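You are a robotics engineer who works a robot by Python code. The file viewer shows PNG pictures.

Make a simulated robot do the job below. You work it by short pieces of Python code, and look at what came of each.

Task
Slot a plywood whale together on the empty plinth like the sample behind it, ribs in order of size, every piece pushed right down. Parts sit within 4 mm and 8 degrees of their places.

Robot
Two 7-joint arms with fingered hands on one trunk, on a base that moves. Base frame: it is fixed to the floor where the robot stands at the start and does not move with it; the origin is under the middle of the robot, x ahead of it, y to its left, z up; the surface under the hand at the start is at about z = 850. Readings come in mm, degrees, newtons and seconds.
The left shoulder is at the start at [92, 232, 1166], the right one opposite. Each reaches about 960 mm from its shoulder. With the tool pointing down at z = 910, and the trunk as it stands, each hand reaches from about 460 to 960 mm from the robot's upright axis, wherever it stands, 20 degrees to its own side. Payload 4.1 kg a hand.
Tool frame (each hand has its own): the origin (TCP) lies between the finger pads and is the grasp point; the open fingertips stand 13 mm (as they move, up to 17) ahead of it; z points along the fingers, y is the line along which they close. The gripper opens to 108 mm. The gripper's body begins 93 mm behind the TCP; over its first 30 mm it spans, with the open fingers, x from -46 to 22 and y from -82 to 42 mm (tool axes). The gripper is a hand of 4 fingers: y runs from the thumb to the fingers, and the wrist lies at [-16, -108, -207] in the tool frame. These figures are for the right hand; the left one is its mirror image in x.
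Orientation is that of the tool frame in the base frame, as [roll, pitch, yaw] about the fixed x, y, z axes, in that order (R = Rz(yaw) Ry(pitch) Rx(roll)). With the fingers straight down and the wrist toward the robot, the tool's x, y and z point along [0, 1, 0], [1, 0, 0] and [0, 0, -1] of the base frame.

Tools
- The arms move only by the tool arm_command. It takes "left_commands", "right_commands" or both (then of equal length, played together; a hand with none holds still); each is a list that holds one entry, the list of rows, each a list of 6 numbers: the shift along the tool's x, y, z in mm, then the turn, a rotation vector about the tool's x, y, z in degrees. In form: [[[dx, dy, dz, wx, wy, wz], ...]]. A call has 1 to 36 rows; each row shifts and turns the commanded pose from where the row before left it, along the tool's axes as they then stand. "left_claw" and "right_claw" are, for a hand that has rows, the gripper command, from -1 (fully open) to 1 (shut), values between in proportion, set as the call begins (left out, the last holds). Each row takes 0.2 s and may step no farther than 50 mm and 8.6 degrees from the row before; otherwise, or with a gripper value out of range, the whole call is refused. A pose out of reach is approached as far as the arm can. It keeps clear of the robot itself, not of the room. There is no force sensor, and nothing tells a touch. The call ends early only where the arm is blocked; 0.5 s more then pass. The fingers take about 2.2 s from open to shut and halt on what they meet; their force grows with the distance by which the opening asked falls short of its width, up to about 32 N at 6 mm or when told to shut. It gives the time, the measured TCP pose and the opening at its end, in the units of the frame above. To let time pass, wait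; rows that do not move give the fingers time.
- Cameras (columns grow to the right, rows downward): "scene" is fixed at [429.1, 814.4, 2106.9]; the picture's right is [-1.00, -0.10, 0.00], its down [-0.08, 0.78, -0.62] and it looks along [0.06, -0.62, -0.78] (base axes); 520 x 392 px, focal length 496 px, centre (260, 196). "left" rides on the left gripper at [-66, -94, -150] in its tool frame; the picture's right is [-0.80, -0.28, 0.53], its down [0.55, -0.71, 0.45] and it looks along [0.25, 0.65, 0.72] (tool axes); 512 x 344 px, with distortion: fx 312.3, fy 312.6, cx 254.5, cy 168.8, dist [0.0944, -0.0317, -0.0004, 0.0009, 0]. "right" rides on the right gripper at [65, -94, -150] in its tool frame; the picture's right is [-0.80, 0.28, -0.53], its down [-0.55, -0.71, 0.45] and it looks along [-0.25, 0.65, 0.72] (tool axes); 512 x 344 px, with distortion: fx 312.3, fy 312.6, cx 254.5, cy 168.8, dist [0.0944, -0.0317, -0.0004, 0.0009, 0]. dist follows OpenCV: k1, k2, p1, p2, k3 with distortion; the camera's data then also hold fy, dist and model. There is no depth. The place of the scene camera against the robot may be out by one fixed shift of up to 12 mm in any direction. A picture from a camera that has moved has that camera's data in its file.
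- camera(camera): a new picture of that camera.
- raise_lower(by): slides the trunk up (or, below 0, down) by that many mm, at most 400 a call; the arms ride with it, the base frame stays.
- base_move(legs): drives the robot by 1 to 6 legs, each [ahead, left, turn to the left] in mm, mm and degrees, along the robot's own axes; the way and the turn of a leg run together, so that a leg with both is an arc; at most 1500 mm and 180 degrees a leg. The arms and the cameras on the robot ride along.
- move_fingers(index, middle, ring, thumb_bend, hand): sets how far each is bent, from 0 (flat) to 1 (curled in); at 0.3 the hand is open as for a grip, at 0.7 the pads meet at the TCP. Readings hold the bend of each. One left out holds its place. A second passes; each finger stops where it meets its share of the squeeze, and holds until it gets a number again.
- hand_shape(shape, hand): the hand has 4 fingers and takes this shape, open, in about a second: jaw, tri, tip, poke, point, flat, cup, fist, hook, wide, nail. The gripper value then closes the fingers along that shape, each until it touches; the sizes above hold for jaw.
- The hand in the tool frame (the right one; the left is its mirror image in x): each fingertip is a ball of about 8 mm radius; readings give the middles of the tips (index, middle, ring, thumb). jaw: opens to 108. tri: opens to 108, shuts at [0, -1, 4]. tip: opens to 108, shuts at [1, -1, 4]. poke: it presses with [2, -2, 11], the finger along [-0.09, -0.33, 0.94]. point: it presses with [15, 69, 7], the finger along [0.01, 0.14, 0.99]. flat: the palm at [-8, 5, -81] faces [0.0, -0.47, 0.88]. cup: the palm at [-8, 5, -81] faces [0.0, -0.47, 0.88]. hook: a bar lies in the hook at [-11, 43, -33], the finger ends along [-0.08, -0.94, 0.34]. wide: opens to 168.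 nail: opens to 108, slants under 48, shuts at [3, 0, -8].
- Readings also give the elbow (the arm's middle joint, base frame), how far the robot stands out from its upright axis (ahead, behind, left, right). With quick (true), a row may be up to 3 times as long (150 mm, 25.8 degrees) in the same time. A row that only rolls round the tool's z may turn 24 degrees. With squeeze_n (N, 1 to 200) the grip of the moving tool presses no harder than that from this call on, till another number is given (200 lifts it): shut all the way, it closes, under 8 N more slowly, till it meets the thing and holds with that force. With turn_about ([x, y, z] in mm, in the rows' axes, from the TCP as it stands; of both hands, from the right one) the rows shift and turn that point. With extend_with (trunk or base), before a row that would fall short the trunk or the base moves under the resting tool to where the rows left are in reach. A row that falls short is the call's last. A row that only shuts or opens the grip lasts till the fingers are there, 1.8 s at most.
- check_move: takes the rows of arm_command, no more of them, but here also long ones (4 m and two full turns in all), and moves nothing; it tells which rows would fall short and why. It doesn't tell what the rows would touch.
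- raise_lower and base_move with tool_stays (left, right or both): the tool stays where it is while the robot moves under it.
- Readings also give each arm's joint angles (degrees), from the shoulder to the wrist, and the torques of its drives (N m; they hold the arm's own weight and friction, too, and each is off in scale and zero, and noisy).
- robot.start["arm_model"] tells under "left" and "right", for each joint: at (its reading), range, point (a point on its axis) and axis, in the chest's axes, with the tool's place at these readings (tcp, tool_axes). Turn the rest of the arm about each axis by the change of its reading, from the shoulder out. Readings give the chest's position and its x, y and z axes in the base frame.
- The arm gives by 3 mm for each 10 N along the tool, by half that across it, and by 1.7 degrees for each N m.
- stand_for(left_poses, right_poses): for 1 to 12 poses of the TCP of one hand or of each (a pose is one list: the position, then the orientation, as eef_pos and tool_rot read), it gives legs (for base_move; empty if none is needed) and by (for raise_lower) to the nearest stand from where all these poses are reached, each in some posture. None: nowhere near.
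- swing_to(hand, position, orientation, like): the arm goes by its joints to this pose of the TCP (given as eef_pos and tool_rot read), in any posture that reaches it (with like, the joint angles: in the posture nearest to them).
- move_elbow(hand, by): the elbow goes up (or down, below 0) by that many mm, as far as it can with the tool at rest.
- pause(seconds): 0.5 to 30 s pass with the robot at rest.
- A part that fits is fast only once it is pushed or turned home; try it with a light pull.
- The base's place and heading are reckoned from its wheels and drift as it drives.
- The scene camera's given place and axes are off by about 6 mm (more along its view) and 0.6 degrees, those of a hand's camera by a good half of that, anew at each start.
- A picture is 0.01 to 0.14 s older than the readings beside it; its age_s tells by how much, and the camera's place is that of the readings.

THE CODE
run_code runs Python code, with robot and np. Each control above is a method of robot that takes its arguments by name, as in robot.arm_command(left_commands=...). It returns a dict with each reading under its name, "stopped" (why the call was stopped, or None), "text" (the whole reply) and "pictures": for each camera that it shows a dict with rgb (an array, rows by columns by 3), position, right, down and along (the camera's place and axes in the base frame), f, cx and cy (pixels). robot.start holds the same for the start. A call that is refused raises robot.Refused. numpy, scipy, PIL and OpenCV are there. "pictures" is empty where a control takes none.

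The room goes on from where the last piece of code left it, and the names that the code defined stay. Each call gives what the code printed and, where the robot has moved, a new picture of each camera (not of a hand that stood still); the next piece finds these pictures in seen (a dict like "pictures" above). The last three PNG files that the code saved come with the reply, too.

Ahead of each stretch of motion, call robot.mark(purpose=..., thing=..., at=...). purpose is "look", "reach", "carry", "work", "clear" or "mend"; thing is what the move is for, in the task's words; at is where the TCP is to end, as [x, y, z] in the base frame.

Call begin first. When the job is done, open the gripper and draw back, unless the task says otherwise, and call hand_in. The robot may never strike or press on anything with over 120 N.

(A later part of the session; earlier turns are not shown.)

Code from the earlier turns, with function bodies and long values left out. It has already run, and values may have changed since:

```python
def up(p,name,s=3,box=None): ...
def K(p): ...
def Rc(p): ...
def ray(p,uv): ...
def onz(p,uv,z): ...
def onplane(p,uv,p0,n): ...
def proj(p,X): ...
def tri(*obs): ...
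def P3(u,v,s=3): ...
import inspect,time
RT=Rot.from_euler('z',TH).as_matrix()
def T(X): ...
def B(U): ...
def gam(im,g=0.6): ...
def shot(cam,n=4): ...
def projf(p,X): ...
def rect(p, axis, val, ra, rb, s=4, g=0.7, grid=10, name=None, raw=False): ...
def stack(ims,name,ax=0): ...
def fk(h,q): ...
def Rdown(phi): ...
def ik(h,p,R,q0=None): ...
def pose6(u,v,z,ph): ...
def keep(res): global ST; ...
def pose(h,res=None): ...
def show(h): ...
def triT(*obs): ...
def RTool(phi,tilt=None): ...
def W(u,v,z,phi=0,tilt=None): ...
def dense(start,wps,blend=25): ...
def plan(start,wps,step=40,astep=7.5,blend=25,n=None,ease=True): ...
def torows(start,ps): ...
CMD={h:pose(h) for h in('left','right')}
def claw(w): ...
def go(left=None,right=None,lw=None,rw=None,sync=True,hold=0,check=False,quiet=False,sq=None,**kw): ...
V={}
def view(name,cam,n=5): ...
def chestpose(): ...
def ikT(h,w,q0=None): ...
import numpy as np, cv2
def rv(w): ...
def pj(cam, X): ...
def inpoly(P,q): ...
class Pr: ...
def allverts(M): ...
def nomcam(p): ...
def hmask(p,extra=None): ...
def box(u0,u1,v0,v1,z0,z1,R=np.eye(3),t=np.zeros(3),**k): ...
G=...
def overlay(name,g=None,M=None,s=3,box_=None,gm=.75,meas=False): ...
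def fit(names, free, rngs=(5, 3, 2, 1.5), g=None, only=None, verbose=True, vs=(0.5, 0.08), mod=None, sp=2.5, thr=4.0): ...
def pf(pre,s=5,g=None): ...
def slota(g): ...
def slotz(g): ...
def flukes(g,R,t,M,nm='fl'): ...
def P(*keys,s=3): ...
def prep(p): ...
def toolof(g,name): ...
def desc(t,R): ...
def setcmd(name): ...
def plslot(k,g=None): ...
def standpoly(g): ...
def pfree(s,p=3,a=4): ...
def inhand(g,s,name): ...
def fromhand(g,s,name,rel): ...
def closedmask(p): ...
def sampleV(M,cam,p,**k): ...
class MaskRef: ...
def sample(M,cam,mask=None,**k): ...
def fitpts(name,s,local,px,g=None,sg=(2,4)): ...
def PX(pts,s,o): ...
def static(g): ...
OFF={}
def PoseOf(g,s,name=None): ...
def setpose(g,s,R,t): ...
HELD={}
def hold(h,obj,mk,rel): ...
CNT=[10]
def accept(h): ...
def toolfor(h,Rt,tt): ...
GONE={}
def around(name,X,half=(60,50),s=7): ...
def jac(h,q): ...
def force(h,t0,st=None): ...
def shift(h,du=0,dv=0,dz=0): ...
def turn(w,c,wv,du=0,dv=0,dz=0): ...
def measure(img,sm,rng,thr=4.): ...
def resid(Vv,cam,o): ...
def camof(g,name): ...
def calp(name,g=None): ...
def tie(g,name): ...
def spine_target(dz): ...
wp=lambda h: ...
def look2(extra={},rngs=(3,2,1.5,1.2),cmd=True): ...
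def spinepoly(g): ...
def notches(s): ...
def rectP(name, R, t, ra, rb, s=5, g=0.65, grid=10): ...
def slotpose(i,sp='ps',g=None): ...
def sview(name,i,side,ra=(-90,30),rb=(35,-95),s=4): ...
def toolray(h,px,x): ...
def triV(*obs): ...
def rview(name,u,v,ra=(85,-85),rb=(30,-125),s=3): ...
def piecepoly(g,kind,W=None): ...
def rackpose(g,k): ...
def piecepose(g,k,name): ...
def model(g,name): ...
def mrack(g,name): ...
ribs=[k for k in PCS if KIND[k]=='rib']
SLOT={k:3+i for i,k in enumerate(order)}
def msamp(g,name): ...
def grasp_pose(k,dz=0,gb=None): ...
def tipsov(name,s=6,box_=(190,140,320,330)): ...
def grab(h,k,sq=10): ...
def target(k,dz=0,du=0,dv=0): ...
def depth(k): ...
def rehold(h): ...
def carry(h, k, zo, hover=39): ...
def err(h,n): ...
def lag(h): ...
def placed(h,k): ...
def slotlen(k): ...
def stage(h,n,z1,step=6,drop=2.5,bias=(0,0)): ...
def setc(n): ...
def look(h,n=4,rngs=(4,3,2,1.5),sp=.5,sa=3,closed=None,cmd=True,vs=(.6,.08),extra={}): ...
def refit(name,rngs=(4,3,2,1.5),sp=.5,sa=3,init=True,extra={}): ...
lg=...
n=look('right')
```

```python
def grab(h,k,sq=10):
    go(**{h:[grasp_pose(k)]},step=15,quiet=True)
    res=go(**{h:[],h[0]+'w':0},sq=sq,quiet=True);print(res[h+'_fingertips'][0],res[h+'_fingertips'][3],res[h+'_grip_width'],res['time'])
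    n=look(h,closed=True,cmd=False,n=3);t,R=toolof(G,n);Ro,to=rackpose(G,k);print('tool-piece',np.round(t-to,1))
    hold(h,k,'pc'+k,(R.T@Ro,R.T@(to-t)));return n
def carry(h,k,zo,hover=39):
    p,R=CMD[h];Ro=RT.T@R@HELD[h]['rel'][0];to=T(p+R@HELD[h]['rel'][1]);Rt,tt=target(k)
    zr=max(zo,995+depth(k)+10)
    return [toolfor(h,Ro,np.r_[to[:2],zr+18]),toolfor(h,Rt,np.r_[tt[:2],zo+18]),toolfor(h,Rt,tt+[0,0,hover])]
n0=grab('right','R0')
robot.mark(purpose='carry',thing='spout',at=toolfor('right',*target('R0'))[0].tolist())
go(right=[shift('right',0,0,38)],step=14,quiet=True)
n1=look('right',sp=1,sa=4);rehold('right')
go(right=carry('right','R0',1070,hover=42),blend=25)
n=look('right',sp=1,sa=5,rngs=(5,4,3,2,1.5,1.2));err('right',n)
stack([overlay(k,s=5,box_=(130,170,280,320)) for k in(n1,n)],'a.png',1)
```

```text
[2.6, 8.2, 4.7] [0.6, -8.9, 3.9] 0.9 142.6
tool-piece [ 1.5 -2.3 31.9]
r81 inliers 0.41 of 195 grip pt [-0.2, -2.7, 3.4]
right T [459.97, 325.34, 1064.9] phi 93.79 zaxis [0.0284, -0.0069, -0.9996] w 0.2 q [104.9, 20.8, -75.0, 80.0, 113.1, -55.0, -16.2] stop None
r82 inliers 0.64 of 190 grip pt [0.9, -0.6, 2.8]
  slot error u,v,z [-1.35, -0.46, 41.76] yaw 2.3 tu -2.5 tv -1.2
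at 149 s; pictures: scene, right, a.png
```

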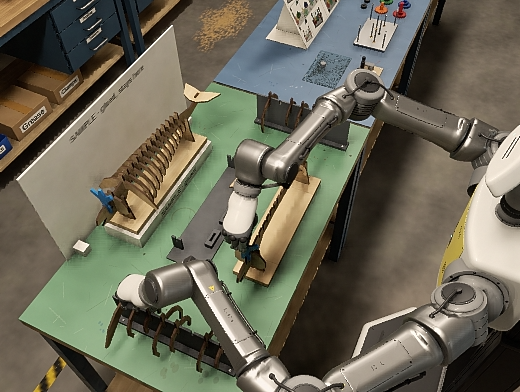

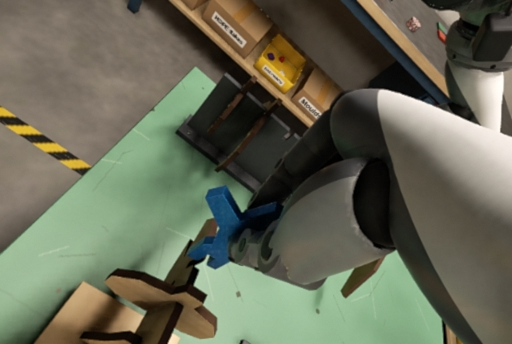

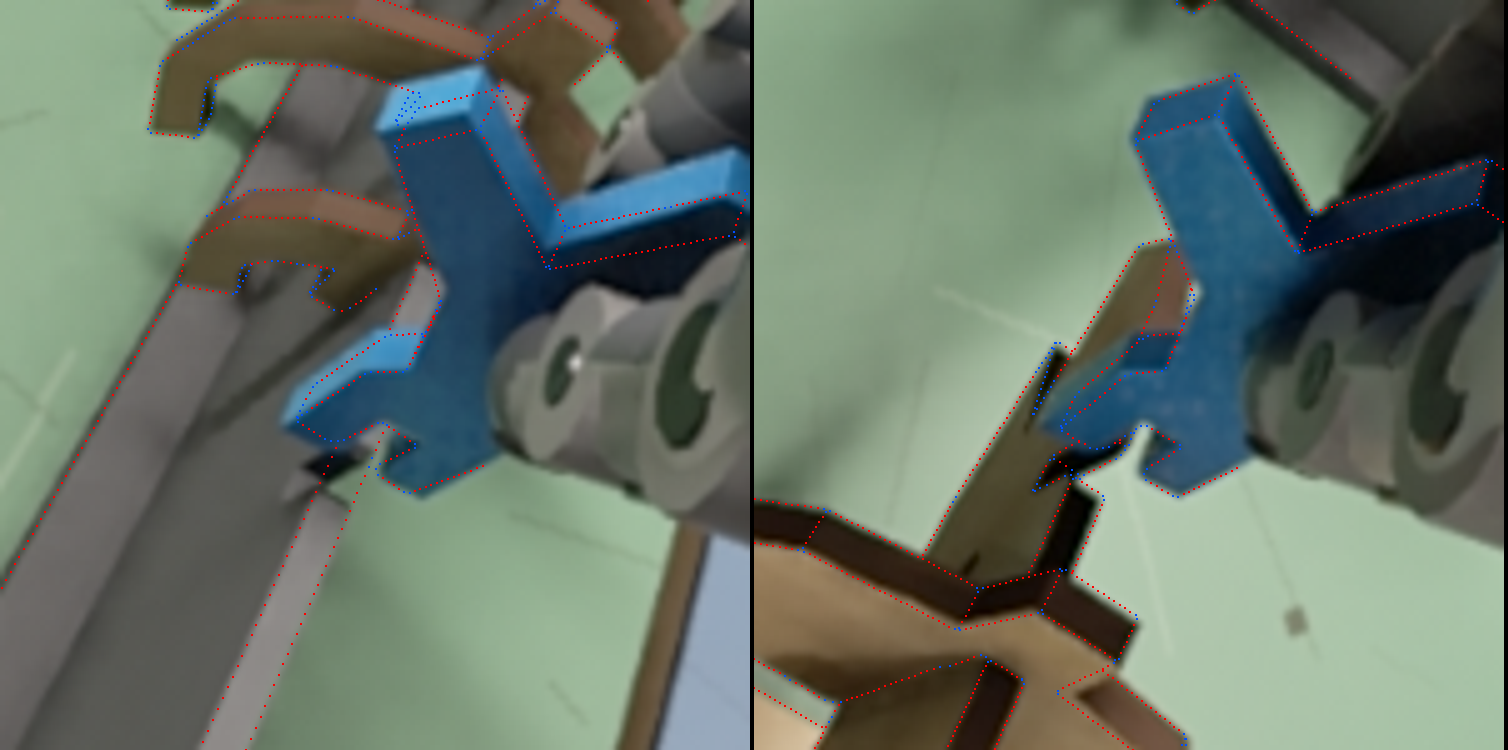

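```python
print([(round(G['spout_%da'%i],1),round(G['spout_%db'%i],1)) for i in range(8)])
fromhand(G,'H'+n1,n1,HELD['right']['new'])
G['spout_7a']+=1.5
def msp(g,name):
    M=model(g,name);return {k:v for k,v in M.items() if k in('pcR0','rkwR')}
fit(['r61','r79',n1,n],{**P('spout_',s=1.5),**pfree('H'+n1,.7,3),**pfree('H'+n,.7,3)},rngs=(3,2.5,2,1.5,1.2),vs=None,mod=msp,only=['pcR0'],sp=1.5,verbose=False)
print([(round(G['spout_%da'%i],1),round(G['spout_%db'%i],1)) for i in range(8)])
refit(n,init=False,sp=1,sa=5,rngs=(1.5,1.2));err('right',n)
stack([overlay(k,s=6,box_=(160,170,280,290)) for k in(n1,n)],'a.png',1)
```

```text
[(np.float64(3.9), np.float64(63.9)), (np.float64(11.0), np.float64(38.7)), (np.float64(29.3), np.float64(52.4)), (np.float64(33.2), np.float64(40.1)), (np.float64(14.0), np.float64(19.2)), (np.float64(8.2), np.float64(-0.1)), (np.float64(10.9), np.float64(-6.1)), (np.float64(10.0), np.float64(-30.9))]
[(np.float64(4.1), np.float64(62.8)), (np.float64(11.0), np.float64(38.8)), (np.float64(29.6), np.float64(52.6)), (np.float64(34.9), np.float64(41.9)), (np.float64(13.7), np.float64(20.2)), (np.float64(8.0), np.float64(0.3)), (np.float64(12.1), np.float64(-5.8)), (np.float64(12.1), np.float64(-31.8))]
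r82 inliers 0.93 of 197 grip pt [1.1, 0.2, 2.8]
  slot error u,v,z [-2.54, -0.59, 41.78] yaw 6.4 tu -1.4 tv -2.1
at 149 s; pictures: a.png
```

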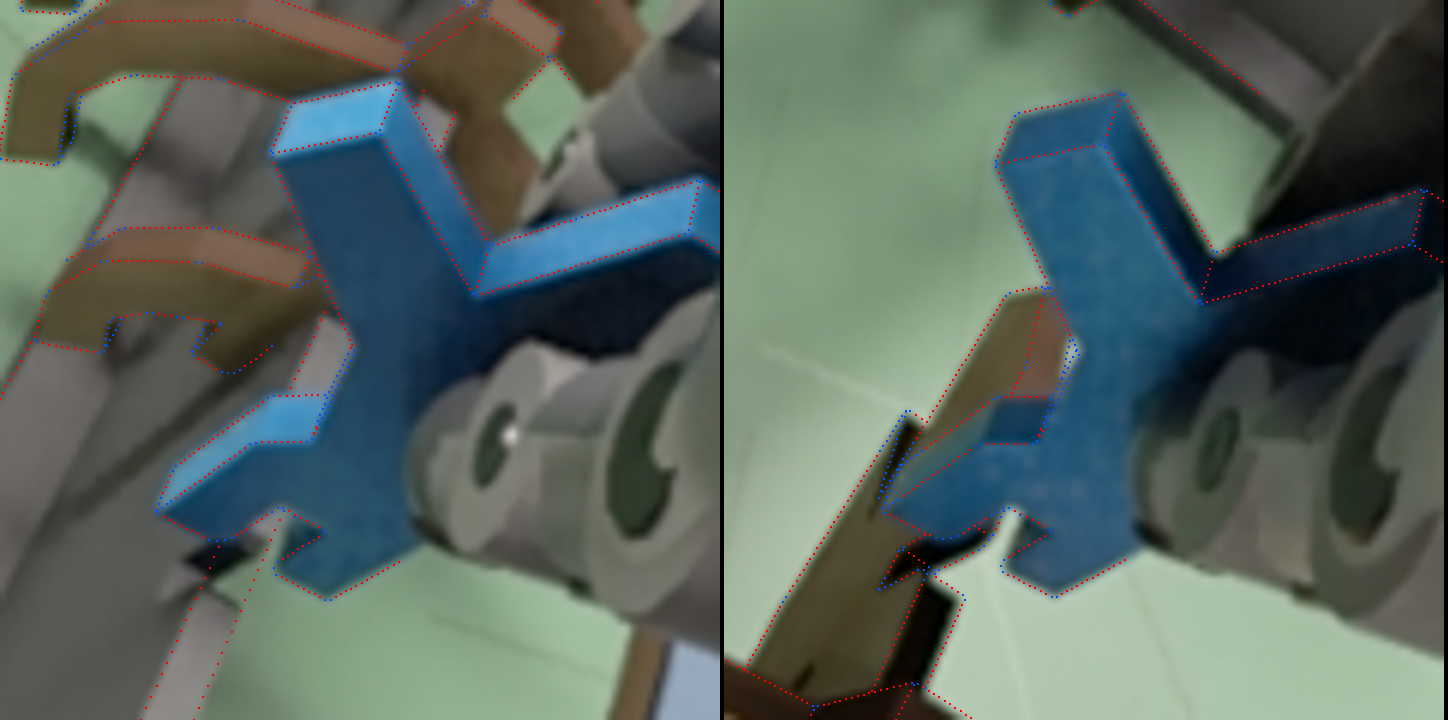

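```python
robot.mark(purpose='work',thing='spout',at=toolfor('right',*target('R0'))[0].tolist())
n,e,lg,F=stage('right',n,21,drop=5)
if lg<1.8 and HELD['right']['q']>.6:
    n,e,lg,F=stage('right',n,11,step=3,drop=.5)
    if e[2]<13:
        n,e,lg,F=stage('right',n,-2,step=3.5,drop=.5)
overlay(n,s=5,box_=(110,150,310,330)).save('a.png')
```

```text
r83 inliers 0.91 of 198 grip pt [-0.1, -1.8, 3.5]
  slot error u,v,z [-2.79, 0.05, 22.62] yaw 0.4 tu -0.0 tv -0.1
  F [-0.   0.2  0.5] lag 1.6 0.2 150.5
r84 inliers 0.89 of 190 grip pt [-0.0, -2.0, 3.5]
  slot error u,v,z [0.23, -0.33, 10.93] yaw 0.1 tu 0.4 tv -0.2
  F [ 0.5  0.9 -0.6] lag -0.1 0.2 152.0
r85 inliers 0.90 of 184 grip pt [-0.1, -2.0, 3.2]
  slot error u,v,z [0.25, -0.4, -0.99] yaw 0.2 tu 0.5 tv 0.1
  F [-0.  -1.2 -2.1] lag 0.7 0.2 153.4
at 153 s; pictures: scene, right, a.png
```

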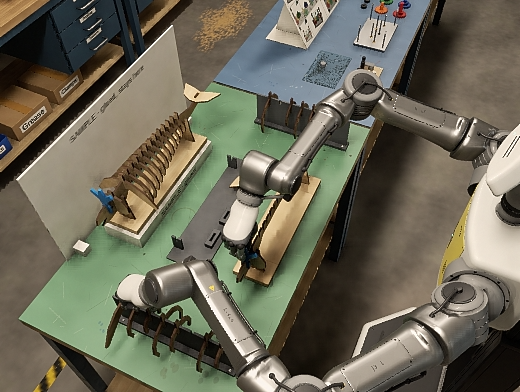

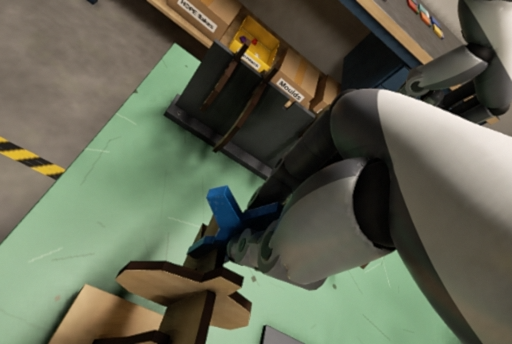

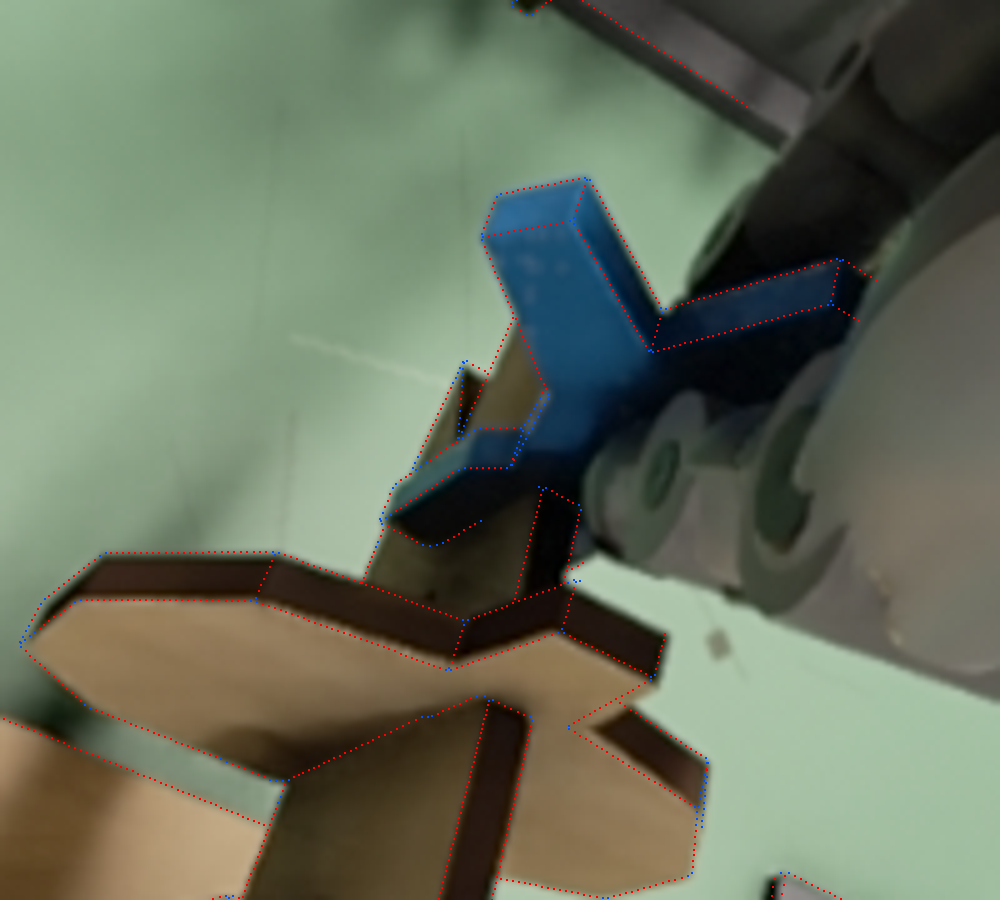

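```python
robot.mark(purpose='clear',thing='spout',at=B([459,324,1085]).tolist())
go(right=[],rw=17,quiet=True);print(ST['right_grip_width'])
placed('right','R0')
go(right=[shift('right',0,0,50),W(462,290,1100,88)],blend=12,quiet=True)
n=look('right');g_=dict(G)
fit([n],{**pfree('qR0',1,2),**pfree('qR5',1,2),'ps_v':2,'ps_tv':1},rngs=(2,1.5),sp=2,g=g_)
overlay(n,s=4,box_=(60,130,310,344),g=g_).save('a.png')
def reach(h,k,other=None):
    p=T(CMD[h][0]);g=grasp_pose(k,85)
    return [g,grasp_pose(k,32)]
robot.mark(purpose='reach',thing='rib for slot 11 of 12',at=grasp_pose('R1')[0].tolist())
go(right=reach('right','R1'),rw=18,blend=40,quiet=True)
n=look('right')
n0=grab('right','R1')
robot.mark(purpose='carry',thing='rib for slot 11 of 12',at=toolfor('right',*target('R1'))[0].tolist())
go(right=[shift('right',0,0,38)],step=14,quiet=True)
n1=look('right',sp=1,sa=4);rehold('right')
go(right=carry('right','R1',1075,hover=41),blend=25,quiet=True)
n=look('right',sp=1,sa=5,rngs=(5,4,3,2,1.5,1.2));err('right',n)
stack([overlay(k,s=5,box_=(130,170,280,320)) for k in(n1,n)],'b.png',1)
```

```text
18.3
r86:814/0.17
qR0_u=459.61(0.32), qR0_v=324.24(0.44), qR0_z=990.92(0.78), qR0_a=90.39(0.41), qR0_tu=-0.18(0.32), qR0_tv=0.27(0.41), qR5_u=459.42(0.33), qR5_v=296.72(0.38), qR5_z=995.54(0.81), qR5_a=90.56(0.25), qR5_tu=-0.93(0.45), qR5_tv=-0.44(0.26), ps_v=94.60(0.31), ps_tv=0.35(0.18)
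{'r86': [-0.35, 0.94, -0.45, 0.03, -0.01, -0.1]}
[0.7, 8.6, 4.2] [1.0, -9.3, 2.2] 4.2 163.6
tool-piece [ 0.9  0.1 21.8]
r89 inliers 0.89 of 166 grip pt [0.5, -1.3, 3.1]
r90 inliers 0.90 of 167 grip pt [-0.0, -2.0, 3.3]
  slot error u,v,z [-1.66, -2.43, 40.95] yaw 0.4 tu 0.1 tv -0.4
at 169 s; pictures: scene, right, a.png, b.png
```

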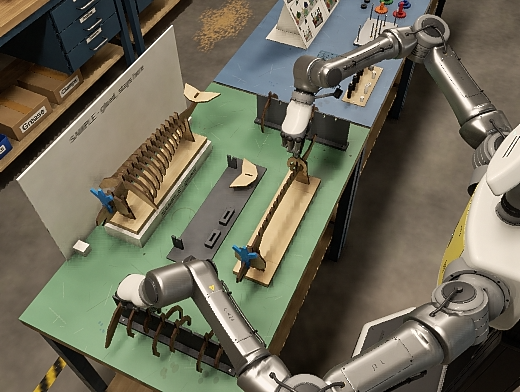

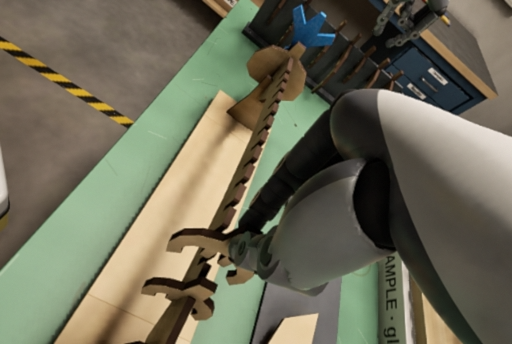

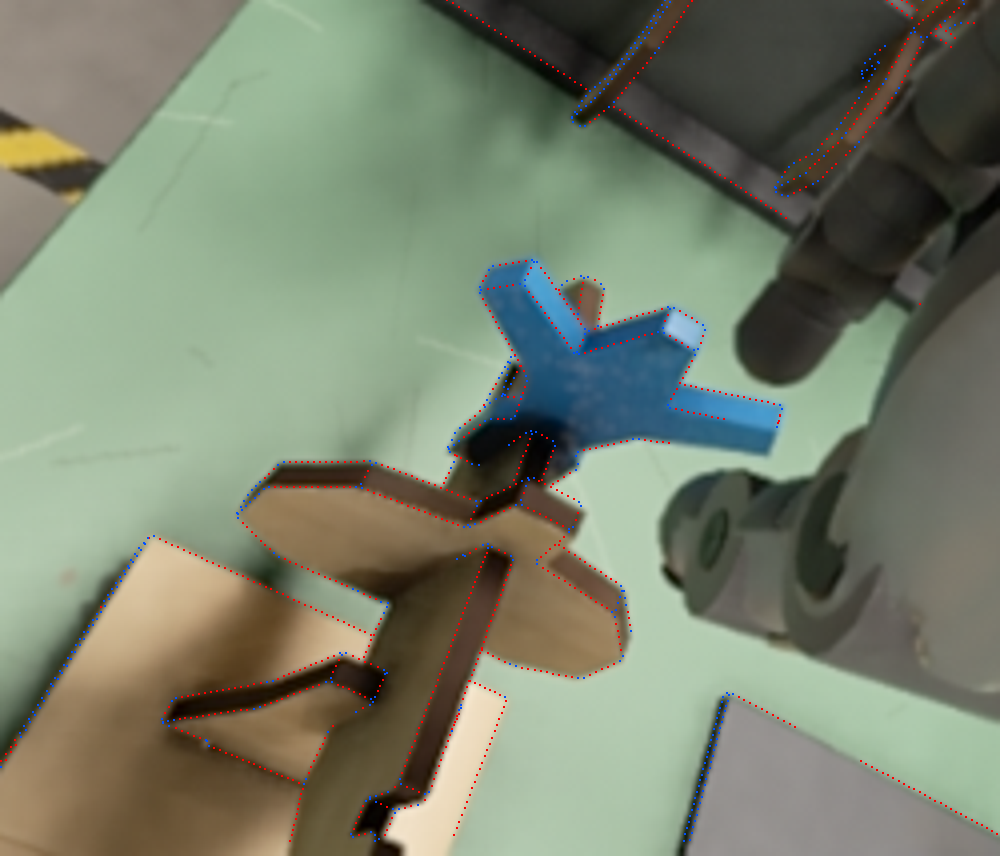

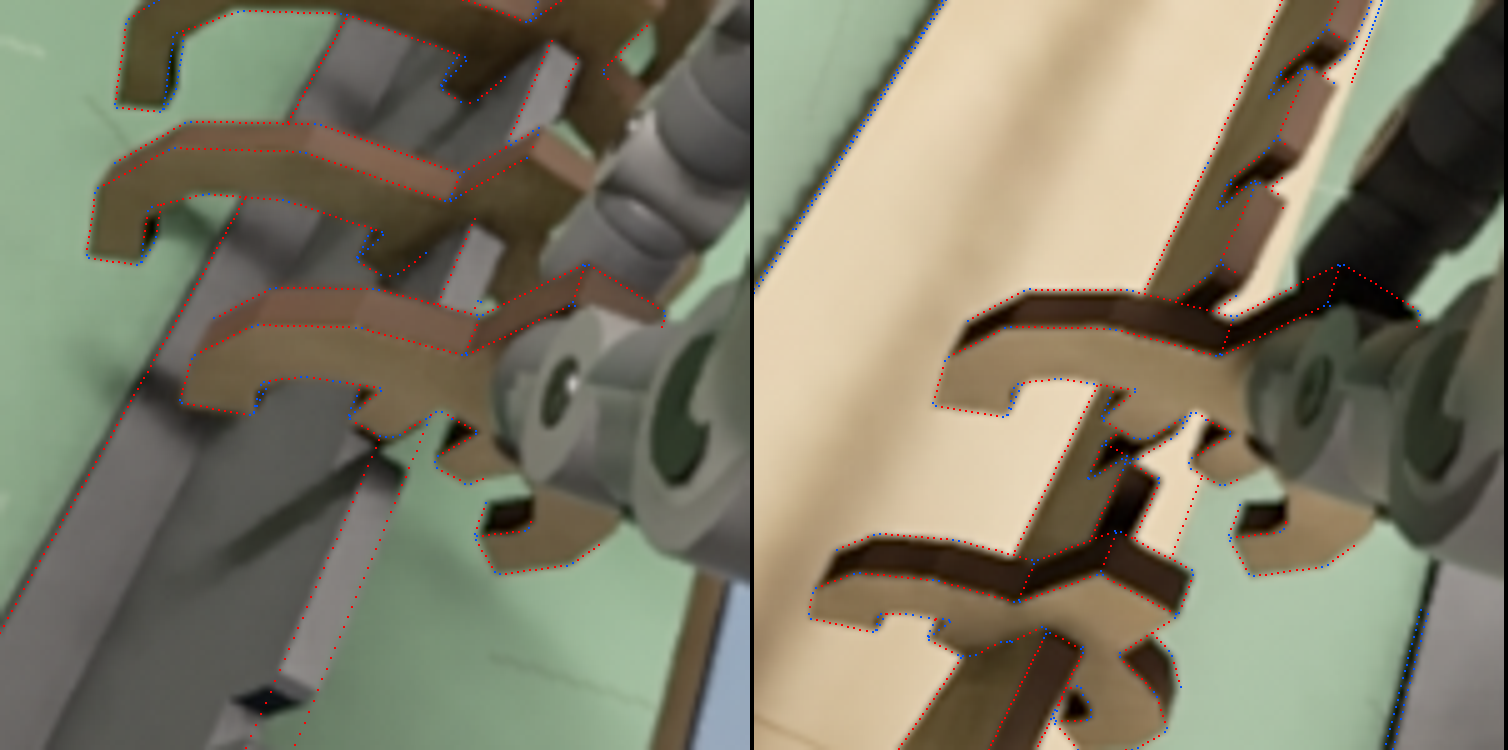

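```python
for nm,px,xs in(('DIP',(266.5,203.5),(1,2,3)),('PIP',(286,178),(3,4.5,6)),('thIP',PX((560,390),5,(130,170)),(7,8,9))): print(nm,[toolray('right',px,x).round(1).tolist() for x in xs])
tipsov(n1,s=8,box_=(210,130,340,290)).save('b.png')
robot.mark(purpose='work',thing='rib for slot 11 of 12',at=toolfor('right',*target('R1'))[0].tolist())
n,e,lg,F=stage('right',n,21,drop=4)
if lg<2 and HELD['right']['q']>.6:
    n,e,lg,F=stage('right',n,10,step=3,drop=.5)
    if e[2]<13:
        n,e,lg,F=stage('right',n,-3,step=3.5,drop=.5)
overlay(n,s=5,box_=(130,170,290,330)).save('a.png')
```

```text
DIP [[1.0, 17.7, -7.4], [2.0, 16.0, -9.6], [3.0, 14.3, -11.7]]
PIP [[3.0, 26.8, -26.1], [4.5, 23.9, -29.1], [6.0, 21.1, -32.0]]
thIP [[7.0, -16.8, -8.3], [8.0, -18.1, -10.6], [9.0, -19.4, -13.0]]
r91 inliers 0.93 of 163 grip pt [0.1, -1.9, 3.3]
  slot error u,v,z [0.69, 0.4, 20.05] yaw -0.1 tu -0.3 tv -0.6
  F [-0.2 -0.   0.5] lag -1.1 4.6 170.8
r92 inliers 0.91 of 140 grip pt [-0.0, -2.0, 3.4]
  slot error u,v,z [-0.01, 0.11, 9.84] yaw -0.0 tu -0.0 tv -0.0
  F [-0.1  0.2  0.4] lag -0.2 4.7 172.5
r93 inliers 0.90 of 140 grip pt [-0.1, -1.8, 3.3]
  slot error u,v,z [0.04, 0.21, -1.29] yaw -0.2 tu 0.1 tv 0.0
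  F [-0.3 -0.5 -5.4] lag 1.5 4.7 174.2
at 174 s; pictures: scene, right, b.png, a.png
```

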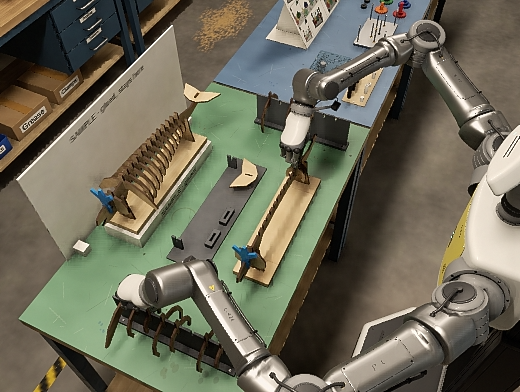

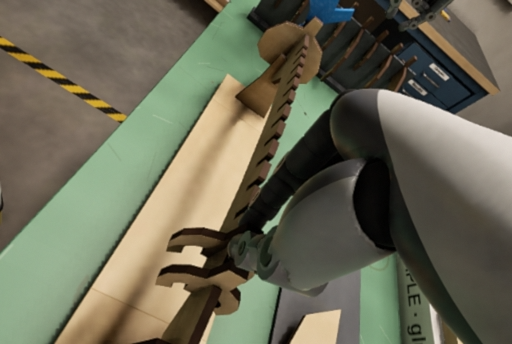

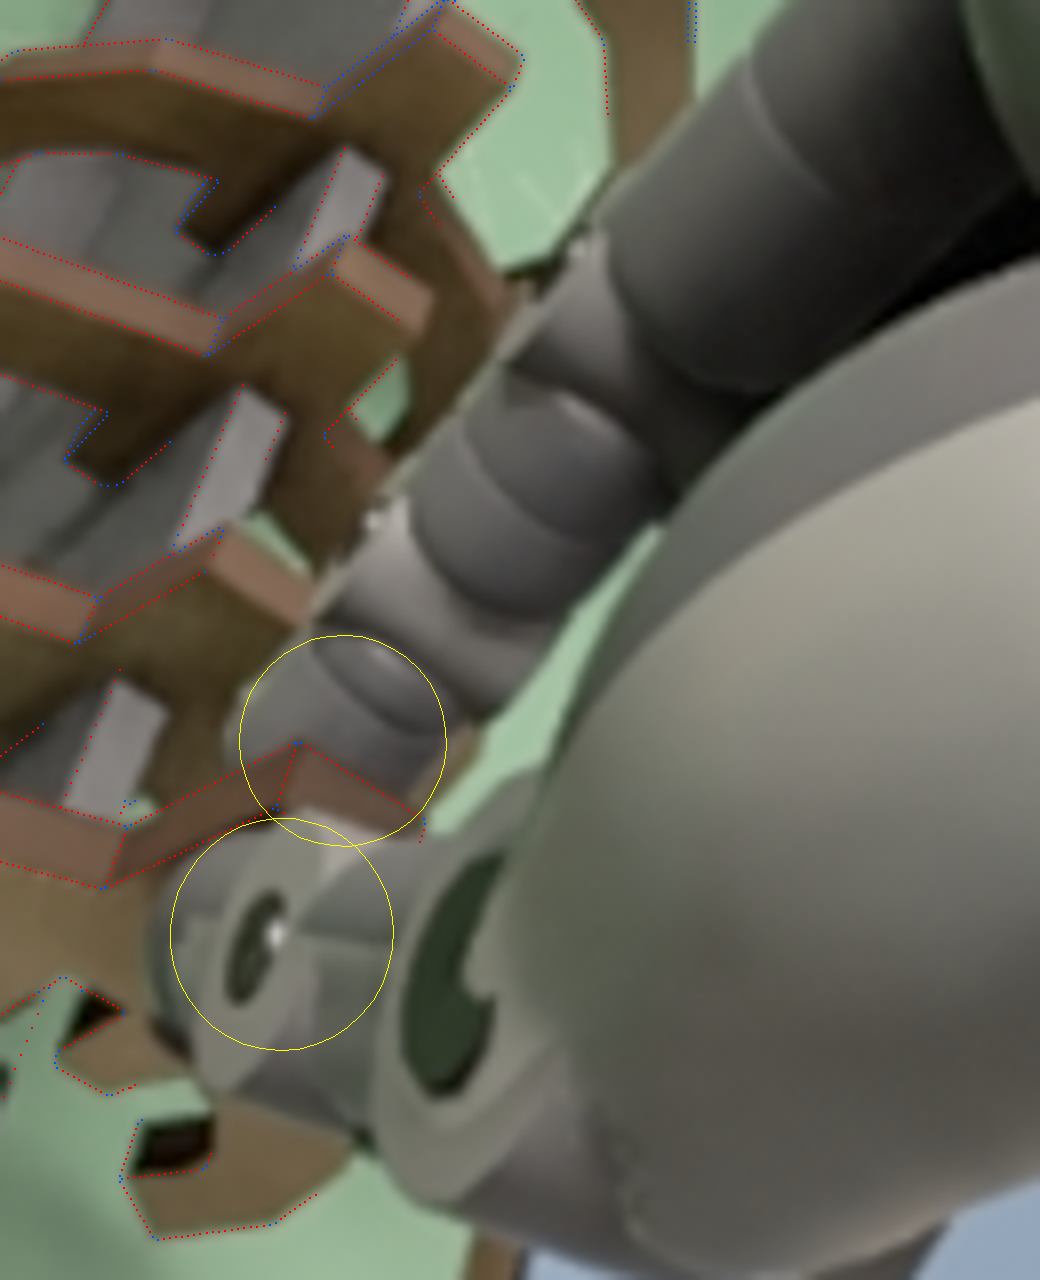

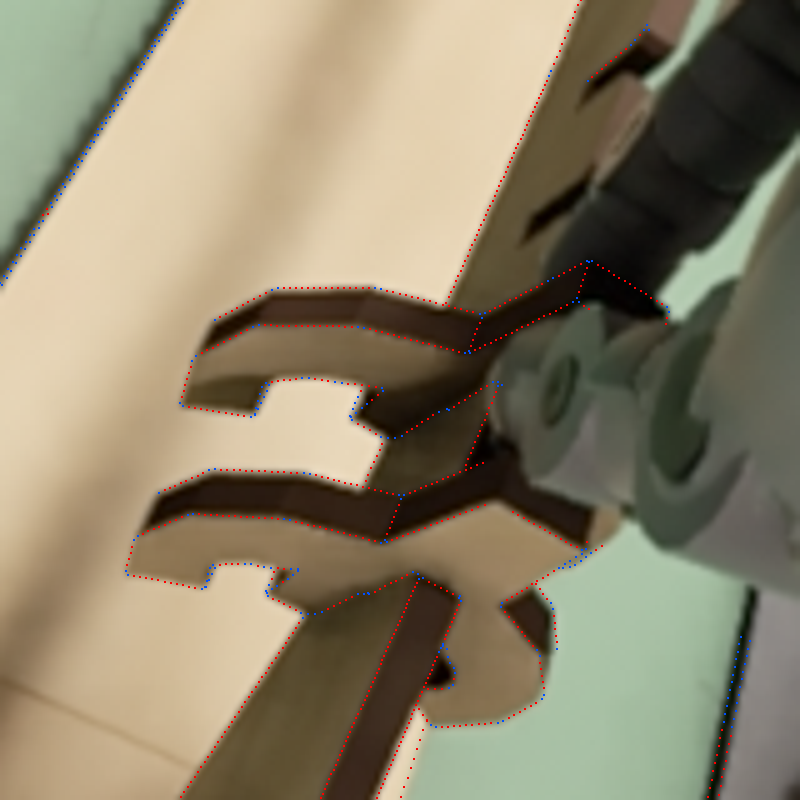

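```python
NAME={k:'rib %d of 12 by size'%(SLOT[k]-2) for k in ribs};NAME.update(L7='flippers',R5='skull plate',R0='spout')
def release(h,k,w=11,lg=1.5):
    robot.mark(purpose='clear',thing=NAME[k],at=(CMD[h][0]+[0,0,55]).tolist())
    go(**{h:[shift(h,0,0,max(0,lg-.3))],h[0]+'w':w},hold=1,quiet=True);print('released',ST[h+'_grip_width'],ST[h+'_fingertips'][0],ST[h+'_fingertips'][3])
    placed(h,k)
    sg=1 if h=='left' else -1;t=target(k)[1]
    go(**{h:[shift(h,0,0,30),W(t[0],t[1]+sg*18,t[2]+78,-89.3 if h=='left' else 90.7)],h[0]+'w':18},blend=12,step=25,quiet=True)
    n=look(h,n=3);g_=dict(G);nb=[q for q in SLOT if abs(SLOT[q]-SLOT[k])<=1 and q in GONE]
    fr={'ps_v':(G['ps_v'],2)}
    for q in nb: fr.update(pfree('q'+q,1.5,2))
    fit([n],fr,rngs=(2.5,1.5),sp=2,g=g_,verbose=False)
    for q in nb:
        R,t=PoseOf(g_,'q'+q);print('  seat',q,np.round(t-target(q)[1],1).tolist(),'yaw,tu,tv',np.round([g_['q%s_a'%q]-G['q%s_a'%q],g_['q%s_tu'%q],g_['q%s_tv'%q]],1).tolist())
    print('  spine dv %.1f'%(g_['ps_v']-G['ps_v']))
    c=pj(camof(g_,n),target(k)[1]);x0=int(np.clip(c[0]-90,0,332));y0=int(np.clip(c[1]-75,0,194))
    return overlay(n,g=g_,s=4,box_=(x0,y0,x0+180,y0+150))
def fetch(h,k,zo=None):
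    robot.mark(purpose='reach',thing=NAME[k],at=grasp_pose(k)[0].tolist())
    n=look(h,n=3)
    n0=grab(h,k)
    robot.mark(purpose='carry',thing=NAME[k],at=toolfor(h,*target(k))[0].tolist())
    go(**{h:[shift(h,0,0,38)]},step=14,quiet=True)
    n1=look(h,sp=1,sa=4,n=3)
    if HELD[h]['q']<.5: print('poor fit');return n1,None
    rehold(h)
    go(**{h:carry(h,k,zo or 1030+depth(k),hover=41)},blend=25,quiet=True)
    n=look(h,sp=1,sa=5,rngs=(5,4,3,2,1.5,1.2));err(h,n)
    return n1,n
def hview(n,s=5):
    return overlay(n,s=s,box_=(225,170,395,330) if n[0]=='l' else (115,170,285,330))
def insert(h,k,n):
    robot.mark(purpose='work',thing=NAME[k],at=toolfor(h,*target(k))[0].tolist())
    if HELD[h]['q']<.6: print('poor fit');return n,None
    n,e,lg,F=stage(h,n,21,drop=4)
    if lg>2.5 and F[2]<-3 or HELD[h]['q']<.55 or e[2]>25: print('STOP 1');return n,None
    n,e,lg,F=stage(h,n,10,step=3,drop=.5)
    if e[2]>13 or HELD[h]['q']<.5: print('STOP 2');return n,None
    n,e,lg,F=stage(h,n,-3.2,step=3.5,drop=.5)
    if e[2]>.3: print('STOP 3');return n,None
    return n,lg
GB=17.5
I1=release('right','R1',lg=lg)
robot.mark(purpose='reach',thing=NAME['R4'],at=grasp_pose('R4')[0].tolist())
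go(right=reach('right','R4'),blend=40,quiet=True)
n1,n=fetch('left','L5')
stack([I1,hview(n or n1,4)],'a.png',1)
```

```text
released 8.6 [1.2, 9.5, 4.6] [0.8, -12.1, 3.5]
  seat R1 [0.1, 0.2, -0.9] yaw,tu,tv [0.0, -0.1, 0.2]
  seat L2 [-0.1, 0.4, -1.6] yaw,tu,tv [-0.0, -0.0, 0.1]
  spine dv 0.3
[-1.0, 6.7, 3.8] [-1.2, -11.3, 3.4] 2.1 182.6
tool-piece [ 2.1  0.3 22. ]
l97 inliers 0.34 of 195 grip pt [-0.6, -1.7, 3.6]
poor fit
at 184 s; pictures: scene, right, left, a.png
```

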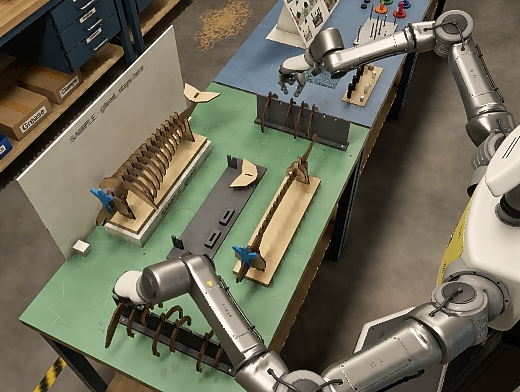

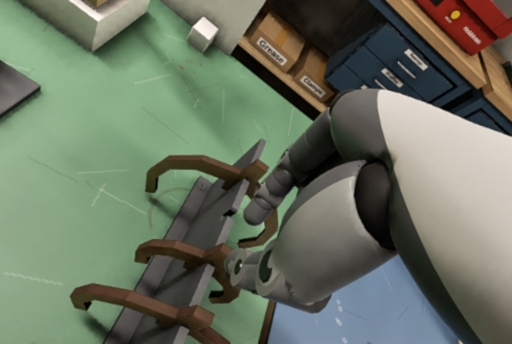

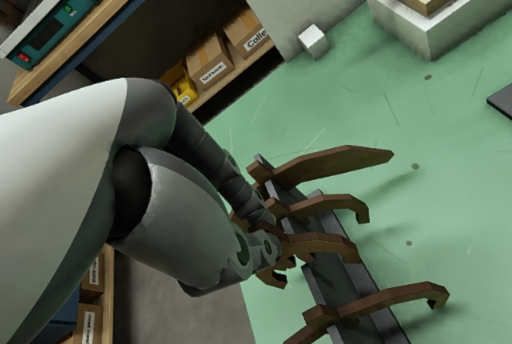

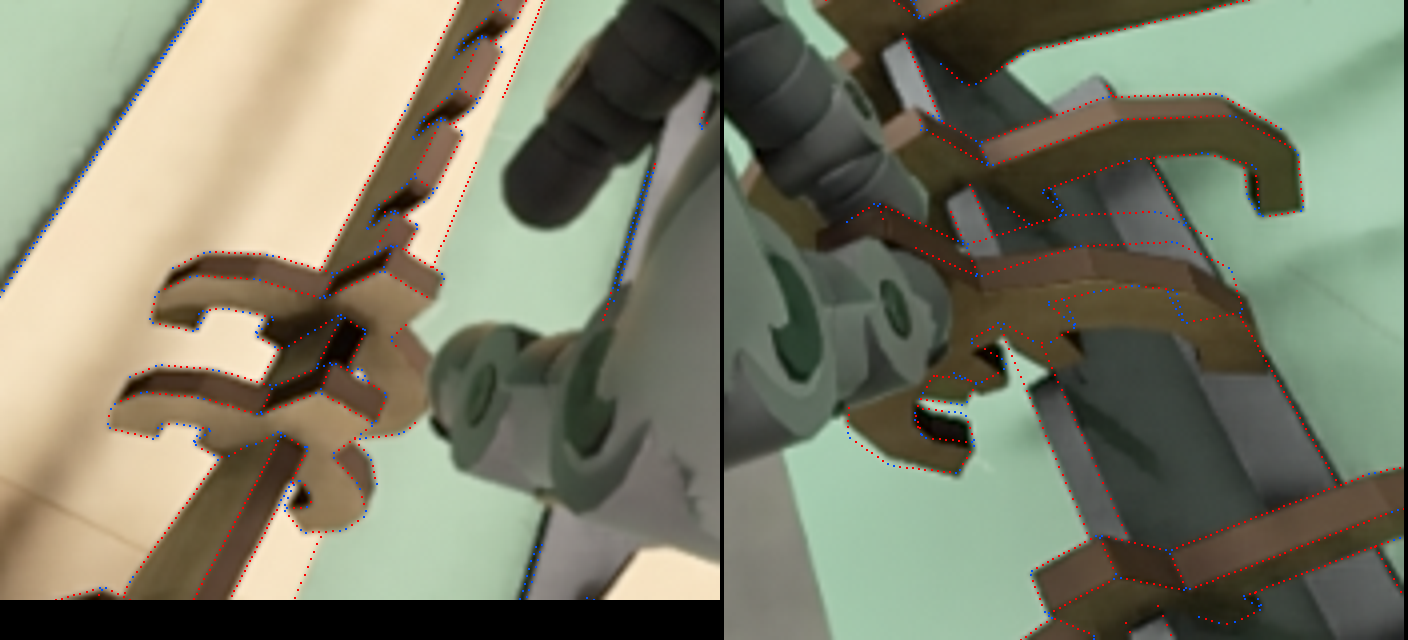

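```python
_refit=refit
def refit(name,rngs=(4,3,2,1.5),sp=.5,sa=3,init=True,extra={}):
    p=V[name];h=p['cam'];H=HELD[h];s='H'+name;mk=H['mk']
    M0=model(G,name);pr=M0[mk];R0,t0=PoseOf(G,s);Rl=R0.T@pr.R;tl=R0.T@(pr.t-t0)
    def m1(g,nm):
        R,t=PoseOf(g,s);return {mk:Pr(pr.P,pr.th,R@Rl,t+R@tl)}
    def qual(g):
        M=model(g,name);cm=camof(g,name);sm=sample(M,cm,p['mask'],sp=1.5,only=[mk]);o=measure(p['img'],sm,1.5,3)
        return (np.abs(resid(allverts(M),cm,o))<.6).sum()/max(1,sm['U'].sum()),sm['U'].sum()
    g2=dict(G);fromhand(g2,s,name,H['rel']);fr={k:(g2[k],v) for k,v in pfree(s,sp,sa).items()}
    if init: G.update({k:g2[k] for k in fr})
    fit([name],fr,rngs=rngs,vs=None,verbose=False,only=[mk],sp=1.5,thr=3);q,N=qual(G)
    if q<.72:
        best=(q,{k:G[k] for k in fr});fr2={k:(g2[k],v) for k,v in pfree(s,1.2,10).items()};t,R=toolof(G,name);c=H['rel'][0]@H['gp']+H['rel'][1]
        for wz in(0,-6,6,-12,12,-19,19):
            for wx in(0,5,-5,10):
                for wy in(0,4,-4):
                    if best[0]>.8: break
                    Q=rv([wx,wy,wz]);g3=dict(G);fromhand(g3,s,name,(Q@H['rel'][0],Q@(H['rel'][1]-c)+c))
                    fit([name],fr2,rngs=(4,2.5,1.5),vs=None,verbose=False,sp=2.5,thr=3,g=g3,mod=m1);qq,_=qual(g3)
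                    if qq>best[0]: best=(qq,{k:g3[k] for k in fr})
        G.update(best[1]);fit([name],fr2,rngs=(1.5,1.2),vs=None,verbose=False,only=[mk],sp=1.5,thr=3);q,N=qual(G)
    H['new']=inhand(G,s,name);H['q']=q;Rr=H['new'][0]
    print(name,'inl %.2f/%d'%(q,N),'grip pt',np.round(Rr@H['gp']+H['new'][1],1).tolist(),'in-hand yaw %.1f pitch %.1f roll %.1f'%(np.degrees(np.arctan2(Rr[0,0],Rr[1,0])),np.degrees(Rr[1,2]),np.degrees(Rr[0,2])))
t0=time.time();refit(n1,sp=1,sa=4);print(time.time()-t0,ST['left_fingertips'])
hview(n1).save('a.png')
```

```text
l97 inl 0.89/217 grip pt [-1.2, -1.5, 3.6] in-hand yaw -10.7 pitch 5.7 roll -0.1
13.917934894561768 [[-4.1, 6.6, 5.3], [9.6, -3.3, -63.1], [26.9, -4.3, -71.1], [-0.7, -10.9, 1.6]]
at 184 s; pictures: a.png
```

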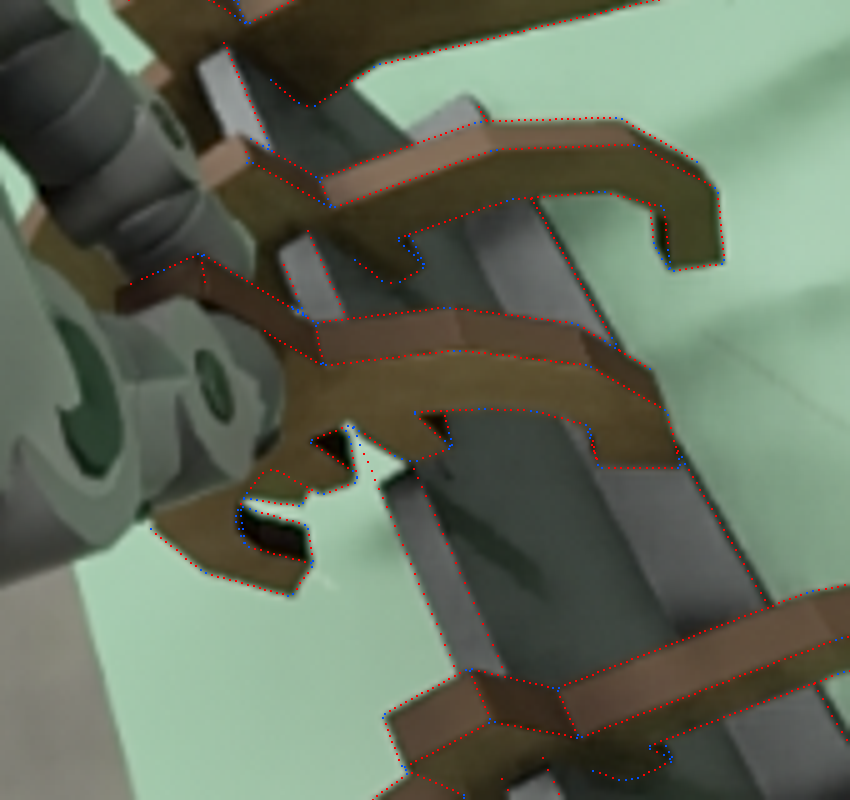

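```python
rehold('left')
go(left=carry('left','L5',1030+depth('L5'),hover=42),blend=25,sq=7,lw=0,quiet=True);print(ST['left_fingertips'],ST['left_grip_width'])
n=look('left',sp=1,sa=5,rngs=(5,4,3,2,1.5,1.2));err('left',n)
hview(n).save('a.png')
```

```text
[[-0.7, 7.3, 4.8], [8.9, -2.7, -62.7], [26.9, -4.3, -71.1], [-1.0, -11.1, 2.6]] 2.1
l98 inl 0.96/207 grip pt [0.7, -2.0, 3.1] in-hand yaw -1.4 pitch 3.9 roll -0.9
  slot error u,v,z [-0.0, 1.85, 45.46] yaw 9.2 tu -1.0 tv -1.6
at 190 s; pictures: scene, left, a.png
```

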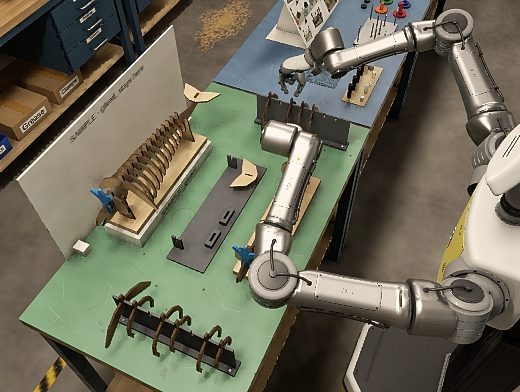

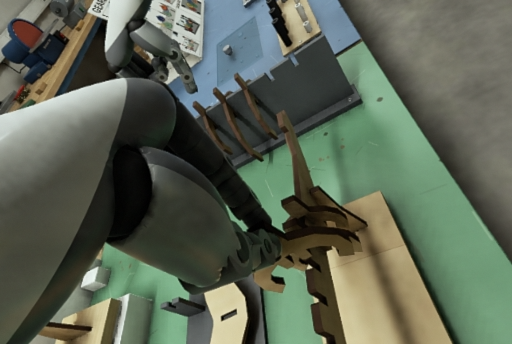

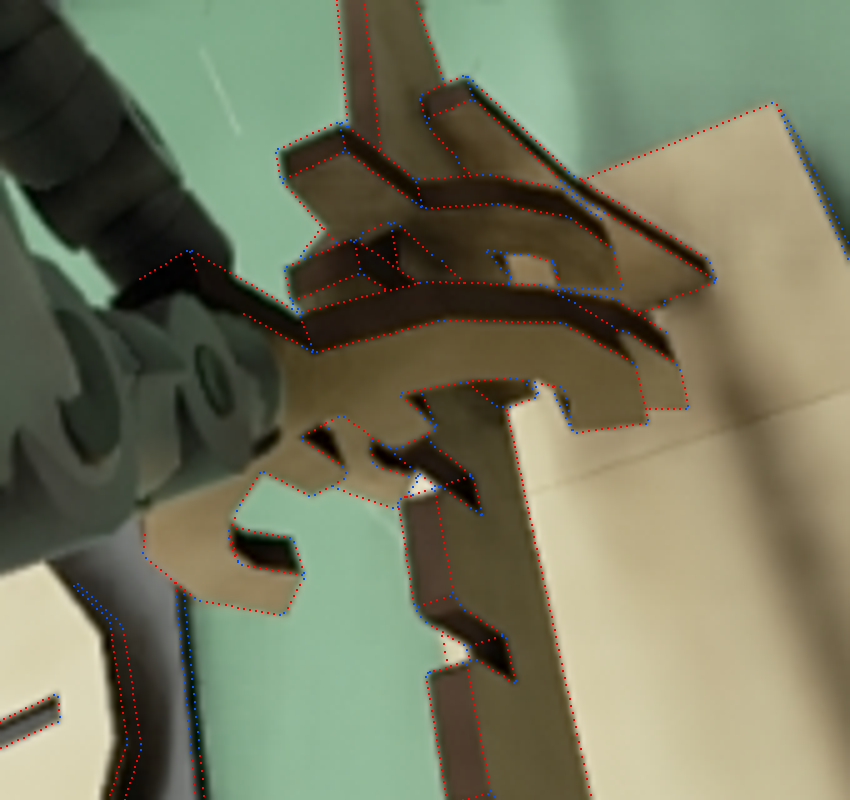

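```python
def insert(h,k,n):
    robot.mark(purpose='work',thing=NAME[k],at=toolfor(h,*target(k))[0].tolist())
    if HELD[h]['q']<.6: print('poor fit');return n,None
    z0=PoseOf(G,'H'+n)[1][2]-target(k)[1][2]
    n,e,lg,F=stage(h,n,21,drop=max(2,z0-37))
    if lg>2.5 and F[2]<-3 or HELD[h]['q']<.55 or e[2]>25: print('STOP 1');return n,None
    n,e,lg,F=stage(h,n,10,step=3,drop=.5)
    if e[2]>13 or HELD[h]['q']<.5: print('STOP 2');return n,None
    n,e,lg,F=stage(h,n,-3.2,step=3.5,drop=.5)
    if e[2]>.3: print('STOP 3');return n,None
    return n,lg
n,lg=insert('left','L5',n)
hview(n).save('a.png')
```

```text
l99 inl 0.90/199 grip pt [0.0, -2.2, 3.5] in-hand yaw -2.4 pitch 4.4 roll -1.4
  slot error u,v,z [-0.06, -0.28, 20.04] yaw -0.9 tu -0.5 tv 0.3
  F [-0.9  0.2  0.6] lag -1.0 3.4 191.2
l100 inl 0.94/196 grip pt [0.0, -1.8, 3.4] in-hand yaw -1.5 pitch 4.8 roll -1.4
  slot error u,v,z [-0.09, 0.08, 10.79] yaw 0.7 tu 0.1 tv 0.5
  F [ 0.3 -0.1  0.1] lag 0.7 2.2 192.7
l101 inl 0.86/180 grip pt [0.2, -1.7, 3.2] in-hand yaw -1.3 pitch 4.7 roll -1.7
  slot error u,v,z [0.15, -0.33, -1.35] yaw 0.3 tu -0.5 tv -0.1
  F [-0.7  0.5 -4.7] lag 1.6 2.6 194.1
at 194 s; pictures: scene, left, a.png
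```

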